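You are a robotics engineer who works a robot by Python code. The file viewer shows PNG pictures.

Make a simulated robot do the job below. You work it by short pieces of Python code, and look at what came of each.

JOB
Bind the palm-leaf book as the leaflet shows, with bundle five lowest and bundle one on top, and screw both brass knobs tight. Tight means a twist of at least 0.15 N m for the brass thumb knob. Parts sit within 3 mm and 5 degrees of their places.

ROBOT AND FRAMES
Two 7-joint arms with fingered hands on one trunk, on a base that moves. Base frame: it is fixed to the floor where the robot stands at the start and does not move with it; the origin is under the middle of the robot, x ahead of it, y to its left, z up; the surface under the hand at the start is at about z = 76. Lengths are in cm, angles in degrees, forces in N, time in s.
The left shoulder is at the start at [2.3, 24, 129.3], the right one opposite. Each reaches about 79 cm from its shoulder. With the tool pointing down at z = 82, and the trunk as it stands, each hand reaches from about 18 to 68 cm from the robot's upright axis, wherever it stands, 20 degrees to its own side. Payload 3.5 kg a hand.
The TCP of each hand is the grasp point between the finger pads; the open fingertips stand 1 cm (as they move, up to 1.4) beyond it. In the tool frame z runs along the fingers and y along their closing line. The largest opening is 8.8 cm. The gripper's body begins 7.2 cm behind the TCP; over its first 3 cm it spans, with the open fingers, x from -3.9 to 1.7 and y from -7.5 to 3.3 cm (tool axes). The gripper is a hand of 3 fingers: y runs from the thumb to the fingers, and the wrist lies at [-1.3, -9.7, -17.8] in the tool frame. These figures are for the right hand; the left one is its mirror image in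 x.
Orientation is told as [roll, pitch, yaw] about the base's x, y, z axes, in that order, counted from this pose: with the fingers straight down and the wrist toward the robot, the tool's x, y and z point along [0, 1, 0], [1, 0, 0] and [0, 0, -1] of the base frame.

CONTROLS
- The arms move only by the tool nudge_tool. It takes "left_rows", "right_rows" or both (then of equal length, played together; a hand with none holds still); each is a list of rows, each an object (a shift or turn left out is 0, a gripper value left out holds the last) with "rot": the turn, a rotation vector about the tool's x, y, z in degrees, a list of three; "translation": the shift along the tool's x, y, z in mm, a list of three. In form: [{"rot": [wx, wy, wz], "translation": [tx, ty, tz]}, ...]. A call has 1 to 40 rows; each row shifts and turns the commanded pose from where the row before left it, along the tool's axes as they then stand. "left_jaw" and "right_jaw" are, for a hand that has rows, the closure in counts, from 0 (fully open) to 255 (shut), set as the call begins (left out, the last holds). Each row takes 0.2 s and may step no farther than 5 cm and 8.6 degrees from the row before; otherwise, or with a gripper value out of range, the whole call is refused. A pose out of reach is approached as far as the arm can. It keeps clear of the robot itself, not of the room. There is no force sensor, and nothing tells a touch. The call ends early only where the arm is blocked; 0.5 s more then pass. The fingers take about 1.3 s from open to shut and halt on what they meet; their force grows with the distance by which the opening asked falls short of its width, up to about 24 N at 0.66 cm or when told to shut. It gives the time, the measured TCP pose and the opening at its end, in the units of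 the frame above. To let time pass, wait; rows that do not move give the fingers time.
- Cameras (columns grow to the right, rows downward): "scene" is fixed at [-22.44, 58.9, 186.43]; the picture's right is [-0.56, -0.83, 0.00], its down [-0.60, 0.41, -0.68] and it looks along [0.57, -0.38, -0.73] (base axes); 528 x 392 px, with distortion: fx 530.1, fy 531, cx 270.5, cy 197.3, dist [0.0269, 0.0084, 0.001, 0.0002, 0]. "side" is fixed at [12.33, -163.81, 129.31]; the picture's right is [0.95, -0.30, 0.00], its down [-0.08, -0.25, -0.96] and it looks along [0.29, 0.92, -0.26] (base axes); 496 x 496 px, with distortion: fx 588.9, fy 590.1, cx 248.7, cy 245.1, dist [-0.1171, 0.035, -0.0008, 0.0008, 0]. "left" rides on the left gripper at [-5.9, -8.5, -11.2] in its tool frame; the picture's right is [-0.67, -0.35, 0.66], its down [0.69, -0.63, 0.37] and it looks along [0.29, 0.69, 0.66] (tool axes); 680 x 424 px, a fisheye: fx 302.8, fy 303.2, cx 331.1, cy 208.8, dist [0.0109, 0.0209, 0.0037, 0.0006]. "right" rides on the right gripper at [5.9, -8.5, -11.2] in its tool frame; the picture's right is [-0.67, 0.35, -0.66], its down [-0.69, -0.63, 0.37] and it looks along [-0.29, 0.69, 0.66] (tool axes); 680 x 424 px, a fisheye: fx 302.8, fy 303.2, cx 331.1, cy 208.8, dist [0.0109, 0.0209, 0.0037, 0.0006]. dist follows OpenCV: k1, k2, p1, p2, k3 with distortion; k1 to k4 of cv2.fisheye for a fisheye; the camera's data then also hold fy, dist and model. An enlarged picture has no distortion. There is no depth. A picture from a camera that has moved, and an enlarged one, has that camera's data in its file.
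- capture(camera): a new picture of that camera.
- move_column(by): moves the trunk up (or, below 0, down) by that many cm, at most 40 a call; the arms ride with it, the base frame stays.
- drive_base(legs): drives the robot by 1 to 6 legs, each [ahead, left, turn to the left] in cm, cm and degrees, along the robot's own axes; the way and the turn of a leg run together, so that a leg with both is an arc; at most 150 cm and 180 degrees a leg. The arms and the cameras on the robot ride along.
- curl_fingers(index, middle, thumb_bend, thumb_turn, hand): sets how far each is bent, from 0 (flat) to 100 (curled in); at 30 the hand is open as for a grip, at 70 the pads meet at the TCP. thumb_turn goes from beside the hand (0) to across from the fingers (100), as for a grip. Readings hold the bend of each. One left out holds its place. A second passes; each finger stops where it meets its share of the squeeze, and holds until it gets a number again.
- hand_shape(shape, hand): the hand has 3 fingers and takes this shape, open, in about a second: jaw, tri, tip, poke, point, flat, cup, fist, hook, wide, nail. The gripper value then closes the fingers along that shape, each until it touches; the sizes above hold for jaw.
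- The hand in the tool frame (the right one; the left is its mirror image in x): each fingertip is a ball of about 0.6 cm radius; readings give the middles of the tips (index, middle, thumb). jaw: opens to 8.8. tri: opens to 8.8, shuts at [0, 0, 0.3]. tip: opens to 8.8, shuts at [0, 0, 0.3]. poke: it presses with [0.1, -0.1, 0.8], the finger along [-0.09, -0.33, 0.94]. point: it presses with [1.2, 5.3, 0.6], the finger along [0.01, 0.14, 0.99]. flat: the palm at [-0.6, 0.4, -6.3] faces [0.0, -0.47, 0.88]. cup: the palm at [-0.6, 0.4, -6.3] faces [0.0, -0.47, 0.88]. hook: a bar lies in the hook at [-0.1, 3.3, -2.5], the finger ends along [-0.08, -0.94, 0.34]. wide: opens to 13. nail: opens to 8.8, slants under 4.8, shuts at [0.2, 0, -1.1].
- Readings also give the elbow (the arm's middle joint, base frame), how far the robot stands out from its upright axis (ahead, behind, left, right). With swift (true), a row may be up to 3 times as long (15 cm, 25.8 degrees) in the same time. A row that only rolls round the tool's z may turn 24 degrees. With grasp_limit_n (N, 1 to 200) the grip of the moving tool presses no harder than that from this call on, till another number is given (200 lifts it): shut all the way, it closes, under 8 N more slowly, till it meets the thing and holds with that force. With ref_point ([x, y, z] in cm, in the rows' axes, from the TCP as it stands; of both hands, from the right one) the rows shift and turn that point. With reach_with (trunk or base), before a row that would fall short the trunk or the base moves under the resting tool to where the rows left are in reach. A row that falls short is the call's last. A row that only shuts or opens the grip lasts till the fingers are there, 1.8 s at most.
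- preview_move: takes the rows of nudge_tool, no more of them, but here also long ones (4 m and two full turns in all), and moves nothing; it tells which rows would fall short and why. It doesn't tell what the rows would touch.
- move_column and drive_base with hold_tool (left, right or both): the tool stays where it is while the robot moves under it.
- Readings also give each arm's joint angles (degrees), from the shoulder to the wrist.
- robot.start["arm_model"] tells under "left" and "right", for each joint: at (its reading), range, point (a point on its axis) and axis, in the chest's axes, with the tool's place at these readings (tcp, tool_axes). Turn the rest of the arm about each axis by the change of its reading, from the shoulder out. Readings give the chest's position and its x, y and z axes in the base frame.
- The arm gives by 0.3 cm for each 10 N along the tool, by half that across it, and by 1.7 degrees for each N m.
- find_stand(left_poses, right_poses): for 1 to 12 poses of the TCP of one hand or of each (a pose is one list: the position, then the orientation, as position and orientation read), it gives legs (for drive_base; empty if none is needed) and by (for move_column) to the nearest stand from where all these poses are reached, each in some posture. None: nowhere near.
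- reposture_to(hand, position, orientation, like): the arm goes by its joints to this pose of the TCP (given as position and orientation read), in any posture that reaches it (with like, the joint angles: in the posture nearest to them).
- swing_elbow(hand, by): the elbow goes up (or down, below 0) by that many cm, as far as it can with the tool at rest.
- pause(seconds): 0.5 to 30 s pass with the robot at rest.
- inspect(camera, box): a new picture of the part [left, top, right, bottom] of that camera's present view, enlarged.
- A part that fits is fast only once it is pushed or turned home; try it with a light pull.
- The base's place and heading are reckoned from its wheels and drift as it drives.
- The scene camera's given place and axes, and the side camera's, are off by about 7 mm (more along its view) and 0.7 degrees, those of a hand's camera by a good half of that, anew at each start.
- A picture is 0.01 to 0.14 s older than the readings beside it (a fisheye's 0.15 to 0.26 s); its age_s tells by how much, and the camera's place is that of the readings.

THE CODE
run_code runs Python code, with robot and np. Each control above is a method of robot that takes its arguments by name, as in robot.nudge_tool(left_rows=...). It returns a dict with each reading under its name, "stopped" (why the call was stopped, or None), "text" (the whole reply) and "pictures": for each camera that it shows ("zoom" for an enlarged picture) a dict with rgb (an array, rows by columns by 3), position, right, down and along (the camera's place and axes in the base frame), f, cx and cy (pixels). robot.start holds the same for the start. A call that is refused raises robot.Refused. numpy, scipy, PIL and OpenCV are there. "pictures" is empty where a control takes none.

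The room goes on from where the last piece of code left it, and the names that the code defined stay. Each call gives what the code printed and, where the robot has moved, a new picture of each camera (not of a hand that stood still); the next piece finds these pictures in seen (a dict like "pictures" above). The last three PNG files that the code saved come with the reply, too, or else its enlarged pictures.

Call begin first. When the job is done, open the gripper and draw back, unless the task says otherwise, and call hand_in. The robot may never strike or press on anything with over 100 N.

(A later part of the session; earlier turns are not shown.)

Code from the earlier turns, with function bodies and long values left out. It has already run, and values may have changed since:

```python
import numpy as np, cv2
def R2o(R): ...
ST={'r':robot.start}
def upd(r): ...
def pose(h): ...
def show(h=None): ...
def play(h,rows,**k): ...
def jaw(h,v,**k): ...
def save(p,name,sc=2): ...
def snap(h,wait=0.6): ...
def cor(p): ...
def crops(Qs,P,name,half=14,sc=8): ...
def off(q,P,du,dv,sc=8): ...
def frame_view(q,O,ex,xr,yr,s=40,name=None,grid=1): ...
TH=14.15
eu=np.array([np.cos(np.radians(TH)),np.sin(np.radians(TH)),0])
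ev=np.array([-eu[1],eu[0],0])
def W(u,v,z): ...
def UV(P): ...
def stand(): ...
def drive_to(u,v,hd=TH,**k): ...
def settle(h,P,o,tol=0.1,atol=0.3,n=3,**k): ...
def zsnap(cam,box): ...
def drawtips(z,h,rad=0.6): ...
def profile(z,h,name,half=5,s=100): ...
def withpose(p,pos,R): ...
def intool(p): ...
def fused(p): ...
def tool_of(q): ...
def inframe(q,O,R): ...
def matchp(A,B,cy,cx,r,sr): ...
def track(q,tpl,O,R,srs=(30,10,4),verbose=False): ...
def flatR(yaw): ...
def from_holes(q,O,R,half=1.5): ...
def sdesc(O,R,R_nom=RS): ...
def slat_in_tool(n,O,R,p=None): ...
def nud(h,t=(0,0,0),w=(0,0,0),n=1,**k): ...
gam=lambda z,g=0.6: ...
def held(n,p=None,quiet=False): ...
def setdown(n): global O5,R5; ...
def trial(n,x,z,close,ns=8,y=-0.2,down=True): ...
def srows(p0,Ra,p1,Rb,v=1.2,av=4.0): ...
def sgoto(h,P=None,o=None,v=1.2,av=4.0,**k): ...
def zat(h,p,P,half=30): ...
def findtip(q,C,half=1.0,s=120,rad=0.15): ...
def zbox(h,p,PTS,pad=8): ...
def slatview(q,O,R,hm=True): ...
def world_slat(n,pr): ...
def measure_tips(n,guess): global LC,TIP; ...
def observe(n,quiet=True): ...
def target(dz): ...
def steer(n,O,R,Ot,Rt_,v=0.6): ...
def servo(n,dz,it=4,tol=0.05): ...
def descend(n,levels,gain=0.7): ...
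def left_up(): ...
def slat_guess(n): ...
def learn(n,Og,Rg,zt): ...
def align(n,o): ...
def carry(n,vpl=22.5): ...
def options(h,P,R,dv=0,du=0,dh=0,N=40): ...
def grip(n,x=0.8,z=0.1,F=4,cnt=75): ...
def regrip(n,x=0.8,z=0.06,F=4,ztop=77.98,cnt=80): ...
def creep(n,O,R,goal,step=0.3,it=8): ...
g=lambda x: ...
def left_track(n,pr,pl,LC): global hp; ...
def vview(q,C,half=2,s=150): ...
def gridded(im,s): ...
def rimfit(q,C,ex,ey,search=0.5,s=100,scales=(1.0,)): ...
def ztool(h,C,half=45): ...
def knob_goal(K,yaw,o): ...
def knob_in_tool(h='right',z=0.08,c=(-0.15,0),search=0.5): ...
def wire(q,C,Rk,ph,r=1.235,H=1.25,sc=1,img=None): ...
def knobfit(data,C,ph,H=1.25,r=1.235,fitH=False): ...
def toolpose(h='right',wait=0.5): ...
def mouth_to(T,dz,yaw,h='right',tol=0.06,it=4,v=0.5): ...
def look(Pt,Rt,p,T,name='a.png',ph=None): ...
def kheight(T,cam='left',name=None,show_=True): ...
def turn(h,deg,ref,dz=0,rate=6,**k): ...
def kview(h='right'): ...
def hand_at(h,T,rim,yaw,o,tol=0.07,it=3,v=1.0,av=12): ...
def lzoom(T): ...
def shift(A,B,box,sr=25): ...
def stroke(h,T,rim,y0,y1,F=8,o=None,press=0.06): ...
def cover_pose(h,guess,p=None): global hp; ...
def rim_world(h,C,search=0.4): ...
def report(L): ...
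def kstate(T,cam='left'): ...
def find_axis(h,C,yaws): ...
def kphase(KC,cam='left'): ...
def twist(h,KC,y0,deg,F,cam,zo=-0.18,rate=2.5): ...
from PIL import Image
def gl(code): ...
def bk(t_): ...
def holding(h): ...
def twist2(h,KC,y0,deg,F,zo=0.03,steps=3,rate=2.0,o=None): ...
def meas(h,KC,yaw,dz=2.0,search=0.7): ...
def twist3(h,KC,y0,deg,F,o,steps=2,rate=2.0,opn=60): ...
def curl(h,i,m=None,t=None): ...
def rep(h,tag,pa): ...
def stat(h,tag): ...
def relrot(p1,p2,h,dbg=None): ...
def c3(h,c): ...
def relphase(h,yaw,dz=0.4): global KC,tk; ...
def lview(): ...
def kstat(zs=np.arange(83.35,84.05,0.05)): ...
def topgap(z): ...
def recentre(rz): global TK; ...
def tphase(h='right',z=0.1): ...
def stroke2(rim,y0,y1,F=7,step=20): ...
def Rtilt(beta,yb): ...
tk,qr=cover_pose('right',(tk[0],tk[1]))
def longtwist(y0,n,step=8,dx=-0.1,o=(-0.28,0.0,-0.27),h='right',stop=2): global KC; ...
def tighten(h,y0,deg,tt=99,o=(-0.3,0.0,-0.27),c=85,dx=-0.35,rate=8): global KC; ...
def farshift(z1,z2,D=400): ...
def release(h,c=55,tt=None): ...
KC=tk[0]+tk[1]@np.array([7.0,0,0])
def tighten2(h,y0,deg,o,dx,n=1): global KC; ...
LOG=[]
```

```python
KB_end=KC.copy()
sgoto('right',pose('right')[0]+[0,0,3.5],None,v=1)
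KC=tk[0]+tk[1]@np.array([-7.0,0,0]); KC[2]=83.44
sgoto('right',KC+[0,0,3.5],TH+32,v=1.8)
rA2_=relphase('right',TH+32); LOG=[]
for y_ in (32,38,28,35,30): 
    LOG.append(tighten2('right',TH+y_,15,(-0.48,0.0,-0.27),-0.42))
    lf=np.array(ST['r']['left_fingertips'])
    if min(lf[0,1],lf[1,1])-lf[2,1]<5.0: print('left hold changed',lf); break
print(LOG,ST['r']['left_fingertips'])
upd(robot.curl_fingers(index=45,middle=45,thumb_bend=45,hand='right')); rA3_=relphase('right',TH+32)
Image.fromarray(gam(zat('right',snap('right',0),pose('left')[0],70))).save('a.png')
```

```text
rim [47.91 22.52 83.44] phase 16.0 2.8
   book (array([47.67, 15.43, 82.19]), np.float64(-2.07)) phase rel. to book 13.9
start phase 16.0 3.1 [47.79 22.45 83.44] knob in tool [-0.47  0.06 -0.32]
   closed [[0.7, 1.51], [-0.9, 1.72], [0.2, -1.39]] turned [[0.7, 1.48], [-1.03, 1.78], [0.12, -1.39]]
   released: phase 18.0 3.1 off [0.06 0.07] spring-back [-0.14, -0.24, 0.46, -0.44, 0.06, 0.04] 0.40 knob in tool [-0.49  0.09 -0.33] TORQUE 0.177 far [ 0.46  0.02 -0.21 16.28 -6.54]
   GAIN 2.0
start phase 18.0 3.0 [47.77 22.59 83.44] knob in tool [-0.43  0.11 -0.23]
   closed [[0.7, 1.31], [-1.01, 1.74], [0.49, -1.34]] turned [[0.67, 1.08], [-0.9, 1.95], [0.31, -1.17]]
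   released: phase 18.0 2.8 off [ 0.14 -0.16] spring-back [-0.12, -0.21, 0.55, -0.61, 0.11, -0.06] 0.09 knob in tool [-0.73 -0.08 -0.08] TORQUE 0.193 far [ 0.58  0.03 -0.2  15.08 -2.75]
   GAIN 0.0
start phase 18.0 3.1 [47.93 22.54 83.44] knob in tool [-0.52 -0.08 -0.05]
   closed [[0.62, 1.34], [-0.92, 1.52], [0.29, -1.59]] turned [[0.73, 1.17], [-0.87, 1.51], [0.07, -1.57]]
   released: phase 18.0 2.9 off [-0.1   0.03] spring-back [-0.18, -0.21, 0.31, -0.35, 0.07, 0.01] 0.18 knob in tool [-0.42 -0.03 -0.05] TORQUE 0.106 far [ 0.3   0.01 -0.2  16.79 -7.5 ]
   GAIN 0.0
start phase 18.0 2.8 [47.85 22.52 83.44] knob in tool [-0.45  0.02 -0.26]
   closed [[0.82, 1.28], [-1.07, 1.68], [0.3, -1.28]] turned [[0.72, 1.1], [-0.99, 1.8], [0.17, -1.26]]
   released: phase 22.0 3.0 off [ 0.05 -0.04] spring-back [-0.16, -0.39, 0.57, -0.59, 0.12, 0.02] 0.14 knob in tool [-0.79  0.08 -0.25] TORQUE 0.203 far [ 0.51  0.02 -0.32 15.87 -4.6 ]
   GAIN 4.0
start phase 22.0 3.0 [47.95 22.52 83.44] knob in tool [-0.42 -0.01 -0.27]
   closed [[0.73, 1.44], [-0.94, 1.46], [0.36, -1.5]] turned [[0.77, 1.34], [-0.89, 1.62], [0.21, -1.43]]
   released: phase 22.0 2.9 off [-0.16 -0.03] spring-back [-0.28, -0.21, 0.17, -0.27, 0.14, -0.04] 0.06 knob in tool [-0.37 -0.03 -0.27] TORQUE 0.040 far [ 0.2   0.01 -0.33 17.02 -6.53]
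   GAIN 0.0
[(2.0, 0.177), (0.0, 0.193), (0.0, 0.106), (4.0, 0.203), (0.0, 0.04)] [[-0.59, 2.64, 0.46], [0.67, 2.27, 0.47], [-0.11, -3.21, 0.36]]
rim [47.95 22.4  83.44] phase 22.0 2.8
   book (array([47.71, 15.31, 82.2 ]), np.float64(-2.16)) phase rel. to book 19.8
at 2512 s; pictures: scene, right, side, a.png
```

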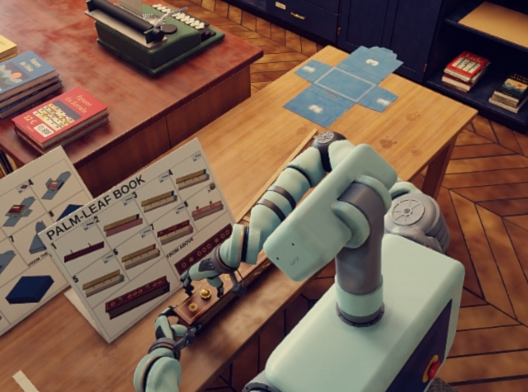

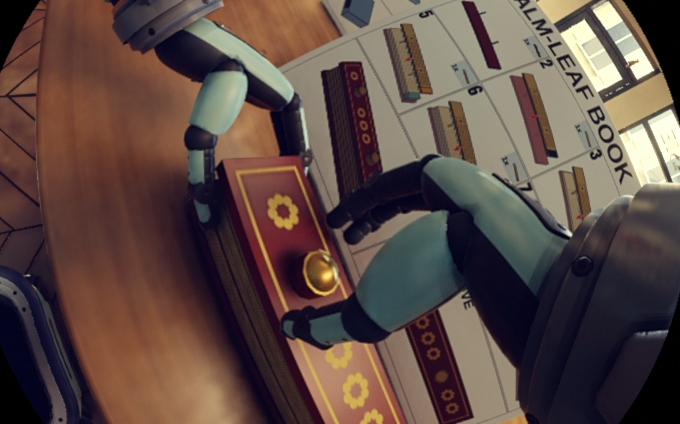

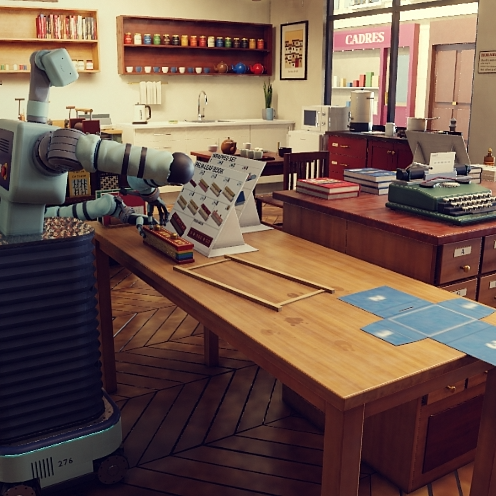

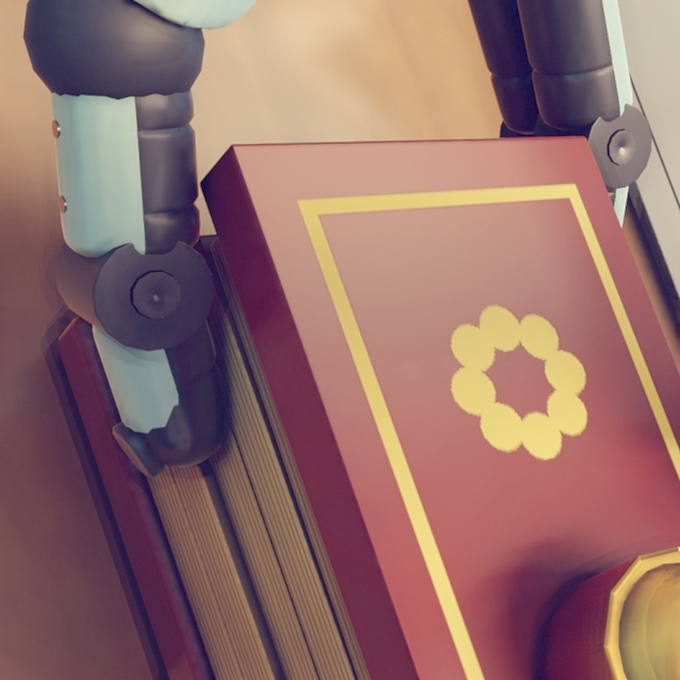

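```python
def tighten3(h,yaws,deg=15,o=(-0.45,0.0,-0.27),dx=-0.42,thmax=0.08):
    global KC
    oo=np.array(o,float)
    for y0 in yaws:
        upd(robot.curl_fingers(index=54,middle=54,thumb_bend=54,thumb_turn=100,hand=h))
        hand_at(h,KC,0,TH+y0,oo); z0,X0,ph0,sc0,v0=rim_world(h,KC,0.45)
        if sc0>1.8: KC=X0.copy(); hand_at(h,KC,0,TH+y0,oo,it=3,tol=0.06)
        Pt,Rt,_=toolpose(h,0); kt=Rt.T@(KC-Pt); t0=ST['r'][h+'_fingertips'][2][0]
        c3(h,62); t1=ST['r'][h+'_fingertips'][2][0]; c3(h,85); f0=np.array(ST['r'][h+'_fingertips'])
        print('yaw',y0,'phase',ph0,'beta',(ph0+y0+15)%30,'knob',np.round(kt,2),'thumb',t0,t1,'closed',f0[:,:2].tolist())
        if holding(h) and f0[2,0]<=thmax and f0[1,1]-f0[0,1]>0.1: break
    play(h,[{'rot':[0,0,deg],'translation':[dx*10,0,0]},{'rot':[0,0,0],'translation':[0,0,0]}],ref_point=[float(a) for a in oo],swift=True) if holding(h) else None
    print('   turned',[f[:2] for f in ST['r'][h+'_fingertips']]); X,ph,M=release(h)
    if np.linalg.norm(X-KC)<0.65: KC=X.copy()
    g=(ph-ph0+4)%30-4; print('   GAIN',g); return float(g),round(float(M),3)
LOG=[]
for ys in ((34,29,24,39),(26,31,36,41)): LOG.append(tighten3('right',ys))
print(LOG,ST['r']['left_fingertips'])
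Image.fromarray(kview('right')).save('a.png')
```

```text
yaw 34 phase 22.0 beta 11.0 knob [-0.4  -0.02 -0.27] thumb -0.01 0.0 closed [[0.64, 1.4], [-1.15, 1.61], [0.44, -1.52]]
yaw 29 phase 22.0 beta 6.0 knob [-0.46 -0.   -0.28] thumb -0.04 0.0 closed [[0.69, 1.3], [-1.03, 1.5], [0.44, -1.52]]
yaw 24 phase 22.0 beta 1.0 knob [-0.45 -0.13 -0.25] thumb 0.02 -0.04 closed [[0.61, 1.37], [-0.94, 1.53], [0.32, -1.63]]
yaw 39 phase 22.0 beta 16.0 knob [-0.44 -0.01 -0.24] thumb 0.02 -0.04 closed [[0.68, 1.28], [-1.05, 1.7], [0.27, -1.64]]
   turned [[0.83, 0.97], [-0.88, 1.69], [0.27, -1.41]]
   released: phase 22.0 3.1 off [ 0.1  -0.04] spring-back [-0.32, -0.33, 0.35, -0.51, 0.14, 0.02] 0.11 knob in tool [-0.68  0.04 -0.35] TORQUE 0.093 far [ 0.37  0.03 -0.39 14.69 -1.88]
   GAIN 0.0
yaw 26 phase 22.0 beta 3.0 knob [-0.52  0.06 -0.3 ] thumb -0.04 -0.04 closed [[0.71, 1.4], [-1.01, 1.63], [0.24, -1.47]]
yaw 31 phase 22.0 beta 8.0 knob [-0.48  0.02 -0.24] thumb -0.04 0.01 closed [[0.7, 1.25], [-0.98, 1.57], [0.36, -1.47]]
yaw 36 phase 22.0 beta 13.0 knob [-0.4   0.02 -0.29] thumb 0.05 0.0 closed [[0.69, 1.44], [-0.98, 1.5], [0.14, -1.76]]
yaw 41 phase 22.0 beta 18.0 knob [-0.44  0.03 -0.36] thumb 0.0 0.03 closed [[0.64, 1.23], [-0.96, 1.69], [-0.14, -1.68]]
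   turned [[0.79, 1.22], [-0.98, 1.6], [-0.39, -1.77]]
   released: phase 0.0 2.9 off [-0.04  0.02] spring-back [-0.22, -0.18, 0.48, -0.36, 0.12, 0.03] 0.23 knob in tool [-0.3  0.  -0.2] TORQUE 0.203 far [ 0.52  0.04 -0.23 14.49 -0.8 ]
   GAIN 8.0
[(0.0, 0.093), (8.0, 0.203)] [[-0.55, 2.67, 0.42], [0.67, 2.27, 0.47], [-0.11, -3.21, 0.36]]
at 2591 s; pictures: scene, right, side, a.png
```

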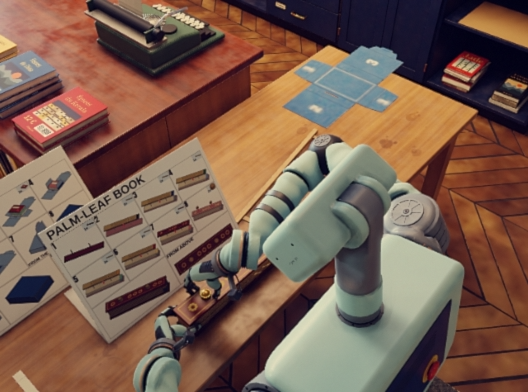

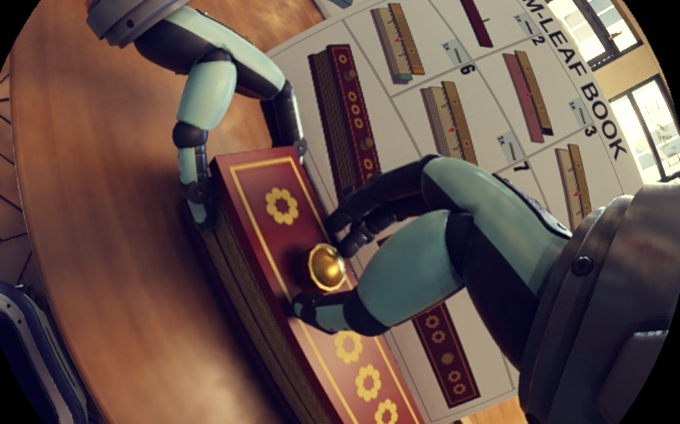

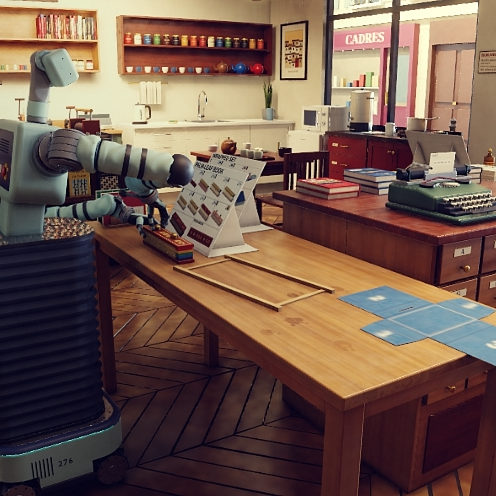

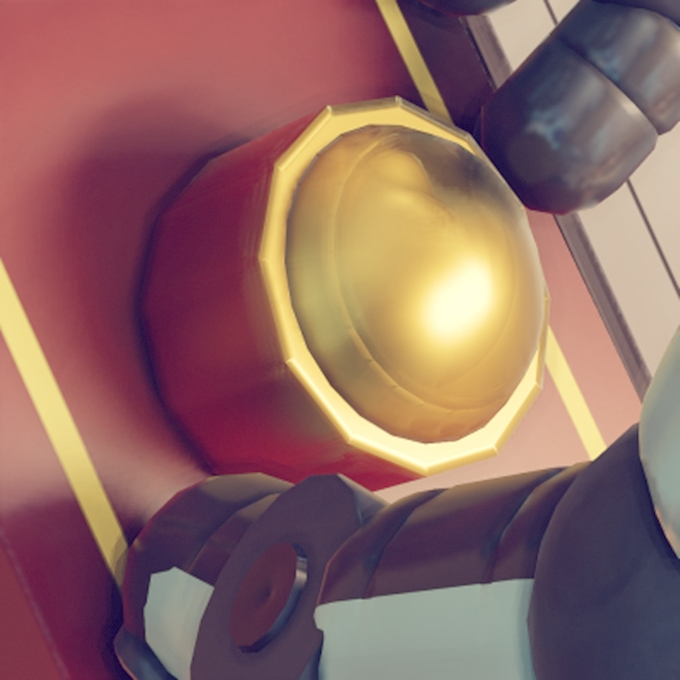

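```python
LOG=[]
for ys in ((33,38,43,28),(25,30,35,40)): LOG.append(tighten3('right',ys))
print('A',LOG,ST['r']['left_fingertips'])
upd(robot.curl_fingers(index=45,middle=45,thumb_bend=45,hand='right')); rA4_=relphase('right',TH+32); KA_end=KC.copy()
Image.fromarray(gam(zat('right',snap('right',0),pose('left')[0],70))).save('a.png')
```

```text
yaw 33 phase 0.0 beta 18.0 knob [-0.43 -0.09 -0.22] thumb -0.01 -0.1 closed [[0.67, 1.15], [-1.02, 1.61], [-0.2, -1.66]]
   turned [[0.71, 1.13], [-0.97, 1.49], [-0.41, -1.8]]
   released: phase 8.0 2.8 off [-0.07  0.01] spring-back [-0.18, -0.24, 0.39, -0.4, 0.11, 0.03] 0.41 knob in tool [-0.39 -0.16 -0.33] TORQUE 0.144 far [ 0.41  0.01 -0.24 16.49 -6.21]
   GAIN 8.0
yaw 25 phase 10.0 beta 20.0 knob [-0.45  0.03 -0.29] thumb -0.07 0.09 closed [[0.67, 1.48], [-0.97, 1.56], [-0.05, -1.67]]
yaw 30 phase 10.0 beta 25.0 knob [-0.45  0.08 -0.35] thumb 0.0 -0.02 closed [[0.65, 1.24], [-0.96, 1.84], [-0.11, -1.52]]
   turned [[0.79, 1.08], [-0.96, 1.84], [-0.22, -1.53]]
   released: phase 16.0 3.1 off [ 0.03 -0.22] spring-back [-0.22, -0.16, 0.38, -0.47, 0.01, 0.09] 0.10 knob in tool [-0.65 -0.03 -0.32] TORQUE 0.124 far [ 0.42  0.03 -0.24 17.05 -6.99]
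   GAIN 6.0
A [(8.0, 0.144), (6.0, 0.124)] [[-0.58, 2.69, 0.4], [0.67, 2.27, 0.47], [-0.11, -3.21, 0.36]]
rim [47.89 22.44 83.44] phase 14.0 2.7
   book (array([47.71, 15.36, 82.18]), np.float64(-2.0)) phase rel. to book 12.0
at 2630 s; pictures: scene, right, side, a.png
```

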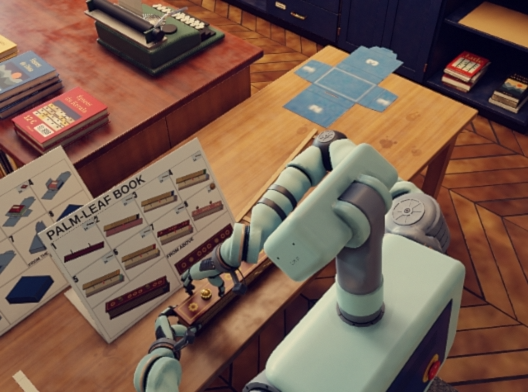

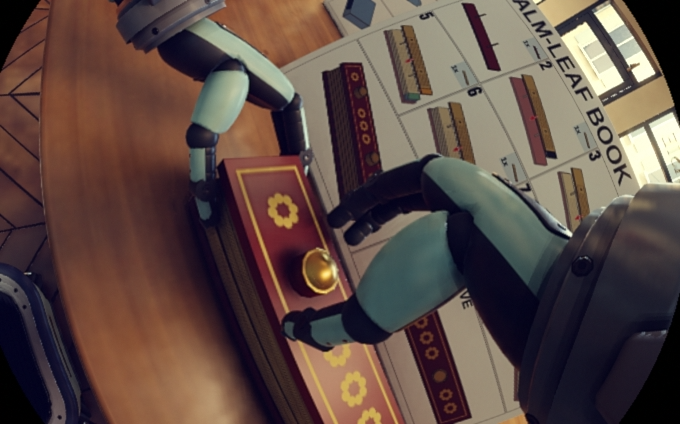

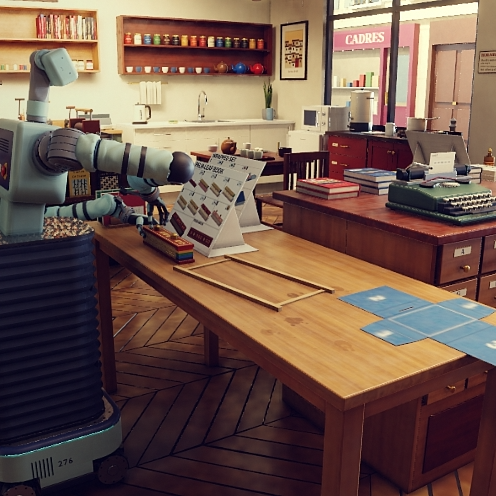

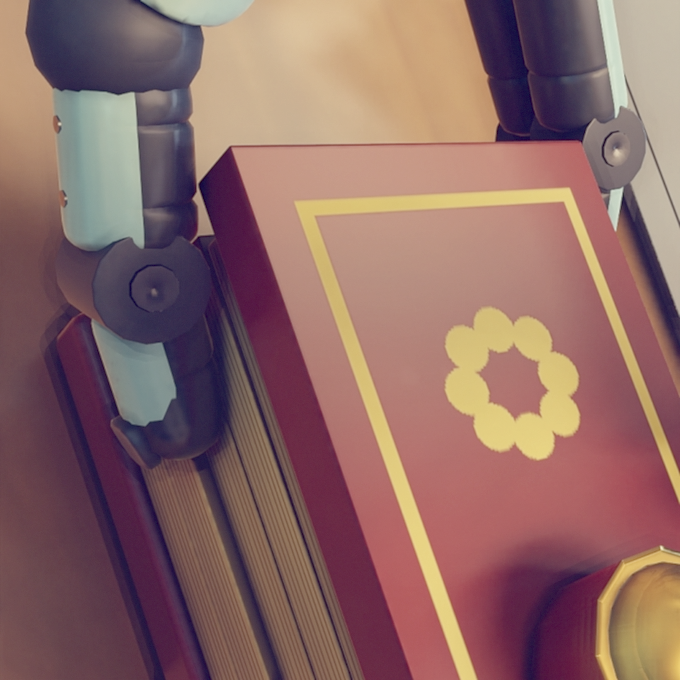

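```python
def rounds(ph,ylo,nmax=6):
    log=[]; low=0
    for k_ in range(nmax):
        y=ylo+(19-15-ph-ylo)%30
        g,M=tighten3('right',(y,y+3,y-3),o=(-0.45,0.0,-0.27)); log.append((g,M))
        _,_,ph,_,_=rim_world('right',KC,0.45)
        low=low+1 if g<=2 else 0
        lf=np.array(ST['r']['left_fingertips'])
        if low>=2 or min(lf[0,1],lf[1,1])-lf[2,1]<5.0: break
    return log
print('A',rounds(14,24,5),ST['r']['left_fingertips'])
upd(robot.curl_fingers(index=45,middle=45,thumb_bend=45,hand='right')); rA5_=relphase('right',TH+32); KA_end=KC.copy()
Image.fromarray(gam(zat('right',snap('right',0),pose('left')[0],70))).save('a.png')
```

```text
yaw 50 phase 16.0 beta 21.0 knob [-0.24 -0.09 -0.22] thumb 0.03 0.08 closed [[0.69, 1.29], [-0.89, 1.44], [0.41, -1.77]]
yaw 53 phase 14.0 beta 22.0 knob [-0.51 -0.03 -0.27] thumb 0.01 0.11 closed [[0.67, 1.4], [-1.05, 1.61], [0.27, -1.42]]
yaw 47 phase 14.0 beta 16.0 knob [-0.48 -0.01 -0.28] thumb 0.02 0.03 closed [[0.74, 1.41], [-0.96, 1.51], [0.37, -1.48]]
   turned [[0.6, 1.3], [-0.8, 1.65], [0.04, -1.55]]
   released: phase 16.0 3.0 off [0.12 0.01] spring-back [-0.11, -0.24, 0.3, -0.32, 0.03, -0.02] 0.17 knob in tool [-0.5   0.01 -0.19] TORQUE 0.109 far [-0.    0.02 -0.01  8.6   1.7 ]
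   GAIN 2.0
yaw 48.0 phase 16.0 beta 19.0 knob [-0.57  0.05 -0.27] thumb 0.06 0.07 closed [[0.71, 0.98], [-1.11, 1.73], [0.09, -1.37]]
yaw 51.0 phase 16.0 beta 22.0 knob [-0.47  0.04 -0.3 ] thumb -0.01 0.02 closed [[0.75, 1.4], [-1.08, 1.54], [0.26, -1.43]]
yaw 45.0 phase 16.0 beta 16.0 knob [-0.49  0.02 -0.24] thumb 0.07 0.01 closed [[0.77, 1.34], [-1.01, 1.48], [0.28, -1.53]]
   turned [[0.84, 1.1], [-0.91, 1.61], [0.07, -1.7]]
   released: phase 16.0 3.0 off [ 0.02 -0.06] spring-back [-0.26, -0.17, 0.2, -0.3, 0.06, 0.04] 0.15 knob in tool [-0.57 -0.19 -0.24] TORQUE 0.053 far [ 0.14  0.53 -0.26 13.54  0.89]
   GAIN 0.0
A [(2.0, 0.109), (0.0, 0.053)] [[-0.56, 2.6, 0.39], [0.8, 2.17, 0.56], [-0.22, -3.17, 0.19]]
rim [47.9  22.48 83.44] phase 16.0 2.8
   book (array([47.69, 15.38, 82.19]), np.float64(-2.06)) phase rel. to book 13.9
at 2690 s; pictures: scene, side, a.png
```

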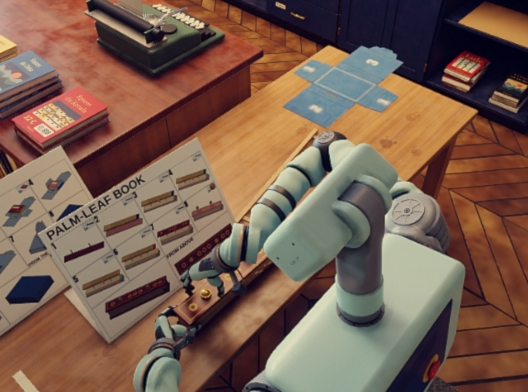

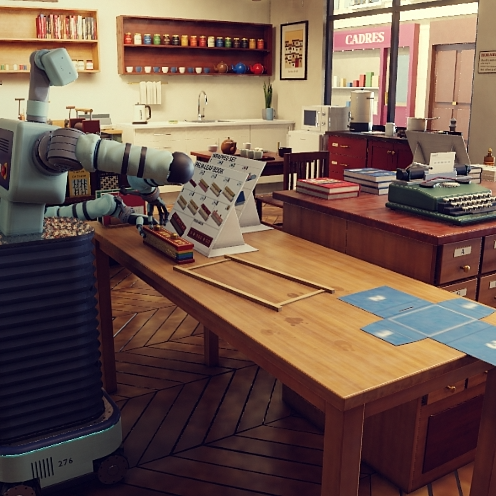

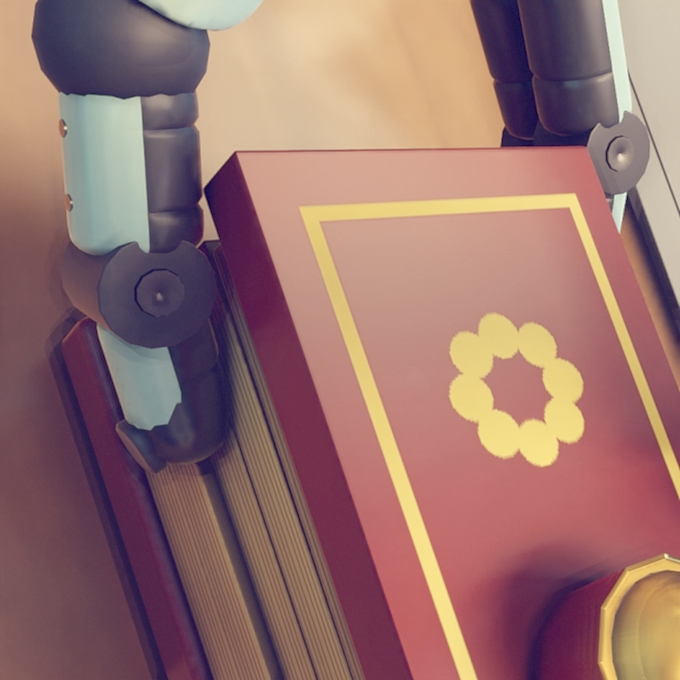

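```python
cum=46; LOG=[]
for k_ in range(3):
    y=66-cum
    if y<8: break
    g,M=tighten3('right',(y,y+3)); cum+=g; LOG.append((g,M))
    if g<=2: break
print('A',LOG,ST['r']['left_fingertips'])
upd(robot.curl_fingers(index=45,middle=45,thumb_bend=45,hand='right')); rA5_=relphase('right',TH+32); KA_end=KC.copy()
Image.fromarray(gam(zat('right',snap('right',0),pose('left')[0],70))).save('a.png')
```

```text
yaw 20 phase 16.0 beta 21.0 knob [-0.34  0.08 -0.21] thumb 0.06 0.02 closed [[0.85, 1.41], [-0.99, 1.78], [0.01, -1.54]]
   turned [[0.82, 1.29], [-0.86, 1.79], [-0.28, -1.49]]
   released: phase 22.0 2.9 off [0.01 0.06] spring-back [-0.21, -0.29, 0.37, -0.38, 0.16, 0.07] 0.15 knob in tool [-0.22  0.08 -0.3 ] TORQUE 0.135 far [ 0.38  0.01 -0.27 16.75 -7.95]
   GAIN 6.0
yaw 14.0 phase 22.0 beta 21.0 knob [-0.37 -0.06 -0.28] thumb 0.03 -0.08 closed [[0.75, 1.28], [-0.99, 1.59], [-0.12, -1.71]]
   turned [[0.75, 1.28], [-0.96, 1.61], [-0.39, -1.7]]
   released: phase 28.0 2.8 off [-0.05 -0.04] spring-back [-0.06, -0.16, 0.33, -0.26, 0.09, 0.03] 0.22 knob in tool [-0.42 -0.02 -0.29] TORQUE 0.137 far [ 0.31  0.01 -0.11 16.79 -7.78]
   GAIN 6.0
yaw 8.0 phase 0.0 beta 23.0 knob [-0.42 -0.05 -0.2 ] thumb -0.04 0.04 closed [[0.62, 1.29], [-1.04, 1.87], [-0.19, -1.55]]
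   turned [[0.65, 1.03], [-0.99, 1.66], [0.09, -1.51]]
   released: phase 0.0 2.7 off [ 0.11 -0.34] spring-back [-0.08, -0.2, 0.68, -0.52, 0.08, -0.03] 0.10 knob in tool [-0.65 -0.06 -0.28] TORQUE 0.287 far None
   GAIN 0.0
A [(6.0, 0.135), (6.0, 0.137), (0.0, 0.287)] [[-0.38, 2.51, 0.34], [0.88, 2.17, 0.66], [-0.33, -3.21, 0.21]]
rim [47.68 22.12 83.44] phase 2.0 2.7
   book (array([47.51, 15.02, 82.19]), np.float64(-1.69)) phase rel. to book 0.3
at 2734 s; pictures: scene, right, left, side, a.png
```

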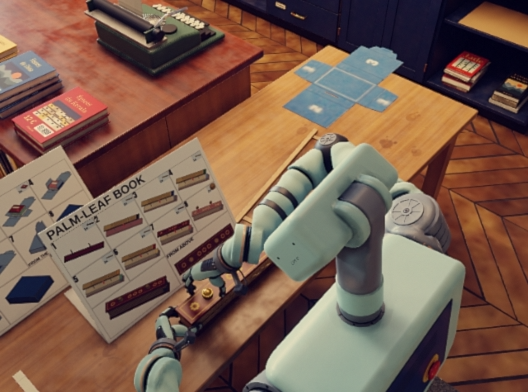

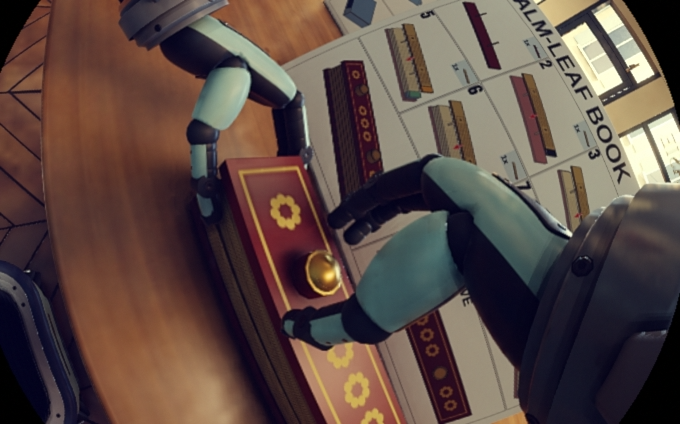

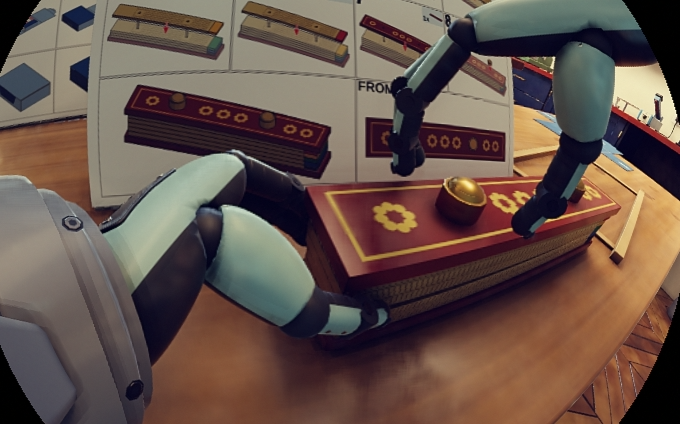

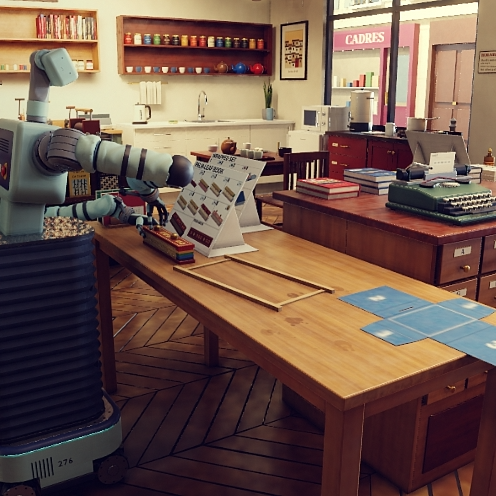

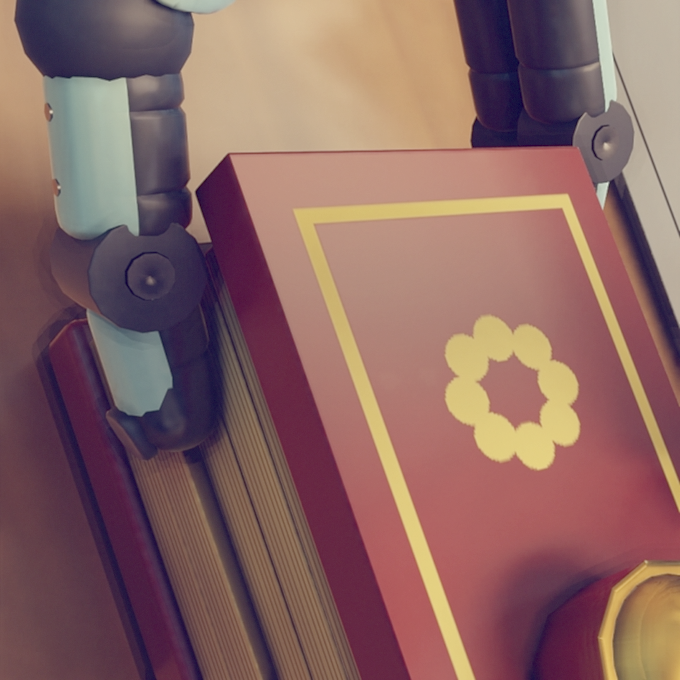

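```python
sgoto('right',pose('right')[0]+[0,0,3.5],None,v=1); sgoto('right',W(47.5,17,88),TH+35,v=1.5)
pl_,Rl_=pose('left'); sgoto('left',pl_+2.6*ev+0.5*eu,None,v=0.3)
jaw('left',20)
tk,qr=cover_pose('right',(W(47.9,17.6,82.1),flatR(TH-92))); print(bk(tk))
yb=TH+bk(tk)[1]; Rg=Rtilt(55,yb); og=R2o(Rg); Gp=tk[0]+tk[1]@np.array([-12.15,0,0]); Gp[2]=79.1; Gp=Gp+0.4*eu; print(UV(Gp),UV(pose('left')[0]))
jaw('left',0); sgoto('left',Gp,og,v=0.5)
jaw('left',255,grasp_limit_n=16); upd(robot.pause(seconds=1.0)); print(ST['r']['left_fingertips'])
ft=np.array(ST['r']['left_fingertips'])
if 5.2<min(ft[0,1],ft[1,1])-ft[2,1]<6.5: jaw('left',255,grasp_limit_n=22); upd(robot.pause(seconds=0.8)); print(ST['r']['left_fingertips'])
tk,qr=cover_pose('right',(tk[0],tk[1])); print(bk(tk))
Image.fromarray(gam(zat('right',snap('right',0),pose('left')[0],70))).save('a.png')
```

```text
(array([47.92, 17.67, 82.04]), np.float64(-2.39), (25, 25, 0.074, 0))
[48.83 29.81 79.1 ] [48.83 30.87 79.03]
[[-0.49, 2.46, 0.35], [0.97, 2.23, 0.3], [-0.24, -3.3, 0.17]]
[[-0.51, 2.43, 0.28], [0.93, 2.32, 0.28], [-0.18, -3.19, 0.23]]
(array([47.99, 17.67, 82.05]), np.float64(-2.79), (25, 25, 0.062, 0))
at 2754 s; pictures: scene, right, left, side, a.png
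```

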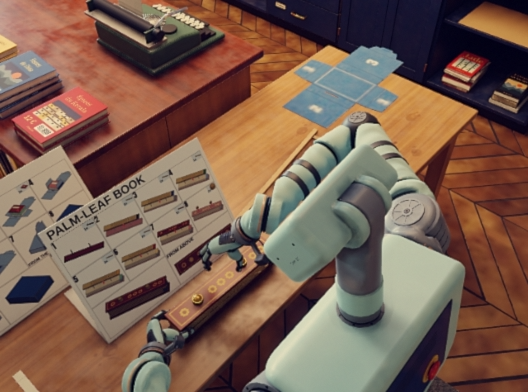

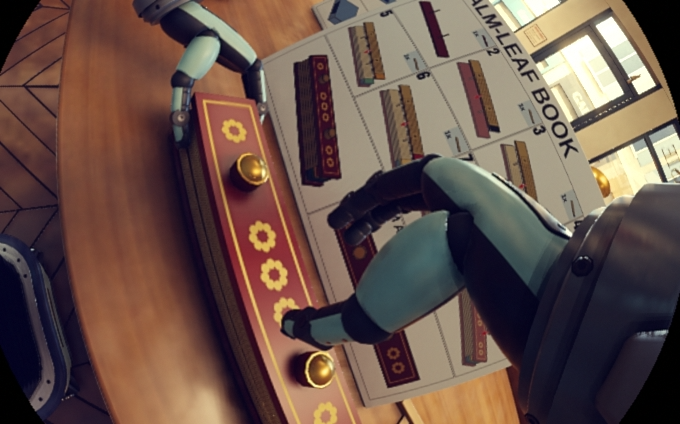

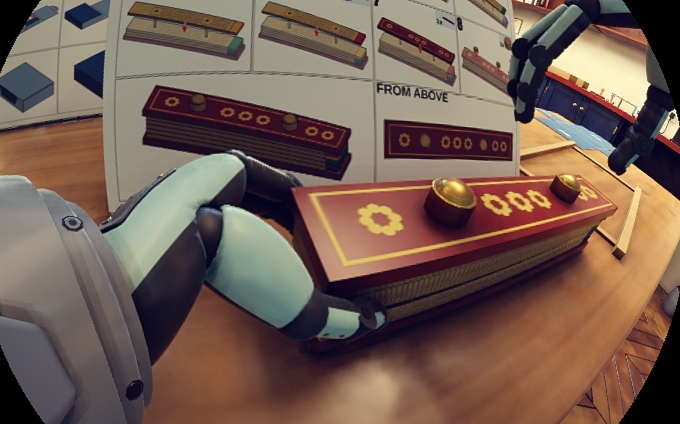

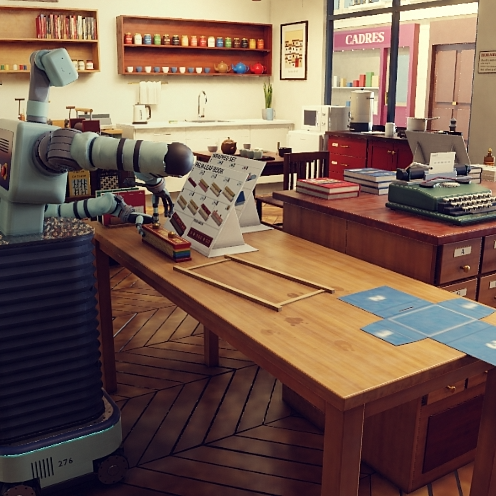

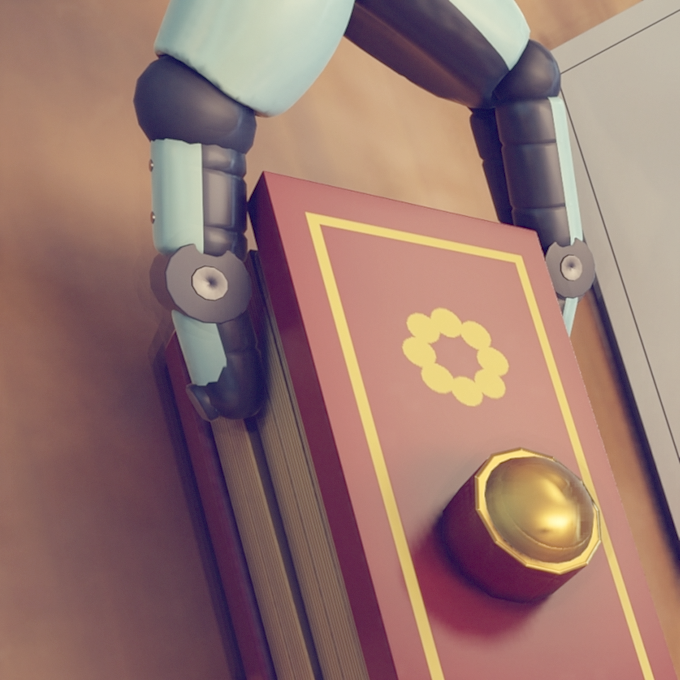

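```python
KC=tk[0]+tk[1]@np.array([7.0,0,0]); KC[2]=83.44
sgoto('right',KC+[0,0,3.5],TH+20,v=1.8)
rB5_=relphase('right',TH+20); cum=30+rB5_-bk(tk)[1]; LOG=[]
for k_ in range(4):
    y=float(round(57-cum))
    if y<-8: break
    g,M=tighten3('right',(y,y+3,y-3)); cum+=g; LOG.append((g,M))
    if g<=2: break
print('B',LOG,ST['r']['left_fingertips'])
upd(robot.curl_fingers(index=45,middle=45,thumb_bend=45,hand='right')); rB6_=relphase('right',TH+20); show()
Image.fromarray(kview('right')).save('a.png')
```

```text
rim [47.77 10.58 83.44] phase 22.0 2.7
   book (array([48.04, 17.52, 82.07]), np.float64(-3.01)) phase rel. to book 19.0
yaw 5.0 phase 22.0 beta 12.0 knob [-0.39 -0.04 -0.26] thumb 0.04 -0.05 closed [[0.74, 1.16], [-0.89, 1.73], [-0.07, -1.65]]
   turned [[0.76, 0.81], [-0.95, 1.83], [-0.3, -1.75]]
   released: phase 22.0 2.8 off [ 0.02 -0.23] spring-back [-0.1, -0.2, 0.38, -0.44, 0.12, 0.06] 0.28 knob in tool [-0.74  0.07 -0.23] TORQUE 0.127 far None
   GAIN 0.0
B [(0.0, 0.127)] [[-0.56, 2.57, 0.47], [0.89, 2.31, 0.38], [-0.13, -3.26, 0.17]]
rim [47.67 10.59 83.44] phase 22.0 2.9
   book (array([47.95, 17.51, 82.16]), np.float64(-3.4)) phase rel. to book 18.6
left [40.21, 40.92, 79.08] [-55.1, 0.5, 12.1] gap 3.86 q [13.7, 28.3, -25.3, 112.0, 58.5, -47.7, 59.4] elb [0.04, 63.27, 85.35]
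right [43.67, 22.04, 83.96] [0.3, 0.3, 33.9] gap 5.19 q [69.6, 65.8, -78.8, 132.1, 54.9, -76.1, 98.1] elb [37.4, -12.11, 109.02]
at 2776 s; pictures: scene, right, side, a.png
```

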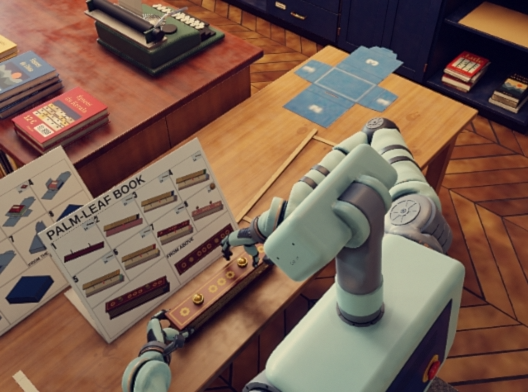

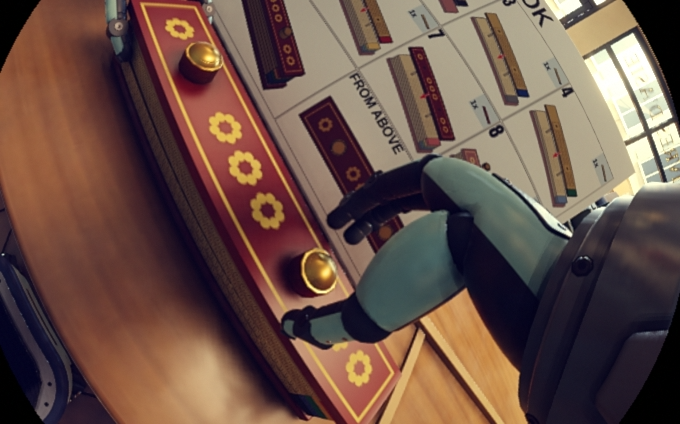

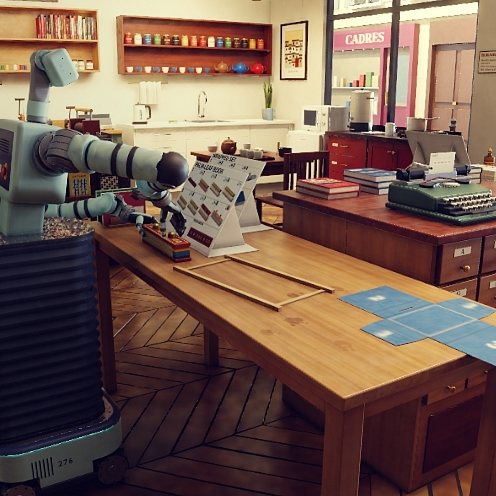

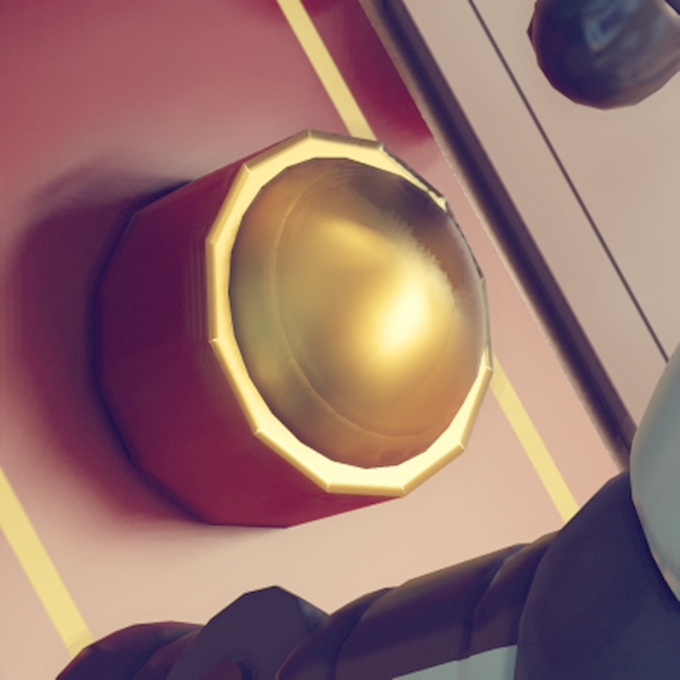

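```python
LOG=[]
LOG.append(tighten3('right',(3,7),o=(-0.36,0.0,-0.27)))
c_=22+LOG[0][0]
LOG.append(tighten3('right',(72-c_,76-c_,68-c_),o=(-0.38,0.0,-0.27)))
print('B',LOG,ST['r']['left_fingertips'])
upd(robot.curl_fingers(index=45,middle=45,thumb_bend=45,hand='right')); rB6_=relphase('right',TH+20); show()
Image.fromarray(kview('right')).save('a.png')
```

```text
yaw 3 phase 22.0 beta 10.0 knob [-0.39 -0.01 -0.24] thumb 0.0 0.04 closed [[0.76, 1.14], [-1.0, 1.57], [-0.01, -1.73]]
   turned [[0.69, 1.06], [-0.91, 1.83], [-0.45, -1.63]]
   released: phase 22.0 2.7 off [-0.01  0.08] spring-back [-0.05, -0.26, 0.55, -0.48, 0.18, 0.09] 0.06 knob in tool [-0.45  0.13 -0.27] TORQUE 0.217 far None
   GAIN 0.0
yaw 50.0 phase 22.0 beta 27.0 knob [-0.35  0.1  -0.28] thumb 0.0 0.0 closed [[0.84, 1.72], [-1.01, 1.44], [0.06, -1.6]]
yaw 54.0 phase 22.0 beta 1.0 knob [-0.6   0.04 -0.36] thumb 0.03 -0.02 closed [[0.62, 1.19], [-1.02, 1.58], [0.07, -1.62]]
   turned [[0.58, 0.97], [-0.85, 1.75], [-0.21, -1.64]]
   released: phase 22.0 3.1 off [ 0.39 -0.15] spring-back [-0.08, -0.32, 0.34, -0.51, -0.07, -0.0] 0.15 knob in tool [-0.98  0.11 -0.22] TORQUE 0.087 far [-0.    0.02  0.    5.62 -5.02]
   GAIN 0.0
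B [(0.0, 0.217), (0.0, 0.087)] [[-0.37, 2.55, 0.38], [0.91, 2.13, 0.34], [-0.08, -3.14, 0.16]]
rim [47.71 10.46 83.44] phase 22.0 2.8
   book (array([48.  , 17.4 , 82.04]), np.float64(-2.88)) phase rel. to book 19.1
left [40.19, 40.76, 78.99] [-55.1, 0.6, 12.3] gap 3.93 q [13.6, 28.1, -25.3, 111.9, 58.2, -47.6, 59.4] elb [0.43, 63.25, 85.26]
right [43.84, 22.16, 83.79] [0.1, 0.4, 34.1] gap 5.28 q [71.1, 65.5, -80.4, 131.6, 54.9, -75.3, 98.3] elb [37.43, -11.86, 109.27]
at 2813 s; pictures: scene, side, a.png
```

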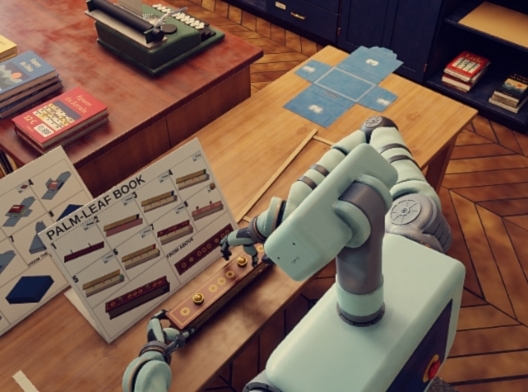

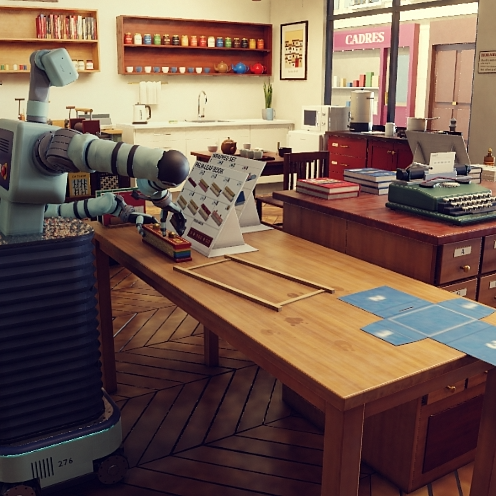

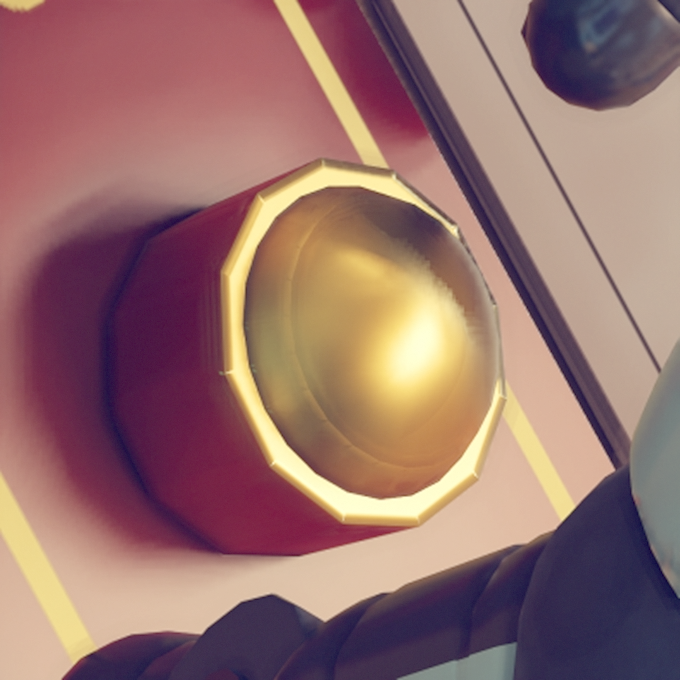

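```python
upd(robot.hand_shape(shape='jaw',hand='right')); sgoto('right',pose('right')[0]+[0,0,6],None,v=1.2)
pl_,Rl_=pose('left'); sgoto('left',pl_-0.6*eu,None,v=0.3)
jaw('left',0); pl_,Rl_=pose('left'); sgoto('left',pl_-6.5*Rl_[:,2],None,v=0.8)
sgoto('left',W(51,42,81.5),None,v=1.2,left_jaw=0)
tk,qr=cover_pose('right',(W(47.8,17.4,82.1),flatR(TH-91.5))); print(bk(tk)); show()
pl=snap('left',0.6); ql=fused(pl); E=tk[0]+tk[1]@np.array([-14,0,-3.1])
zl=zat('left',pl,E,70); Image.fromarray(gam(zl)).save('a.png')
save(zsnap('side',[130,205,210,285]),'b.png',2)
```

```text
(array([47.81, 17.44, 82.06]), np.float64(-1.88), (27, 26, 0.106, 1))
left [39.38, 53.11, 81.5] [-55.0, -0.1, 11.7] gap 8.09 q [12.7, 46.0, -16.4, 108.1, 89.6, -43.9, 40.2] elb [-1.87, 71.05, 91.09]
right [44.02, 22.16, 89.73] [0.2, 0.4, 34.1] gap 8.12 q [78.7, 69.7, -76.8, 135.5, 67.4, -78.4, 97.3] elb [37.32, -12.5, 113.28]
at 2830 s; pictures: scene, right, left, side, a.png, b.png
```

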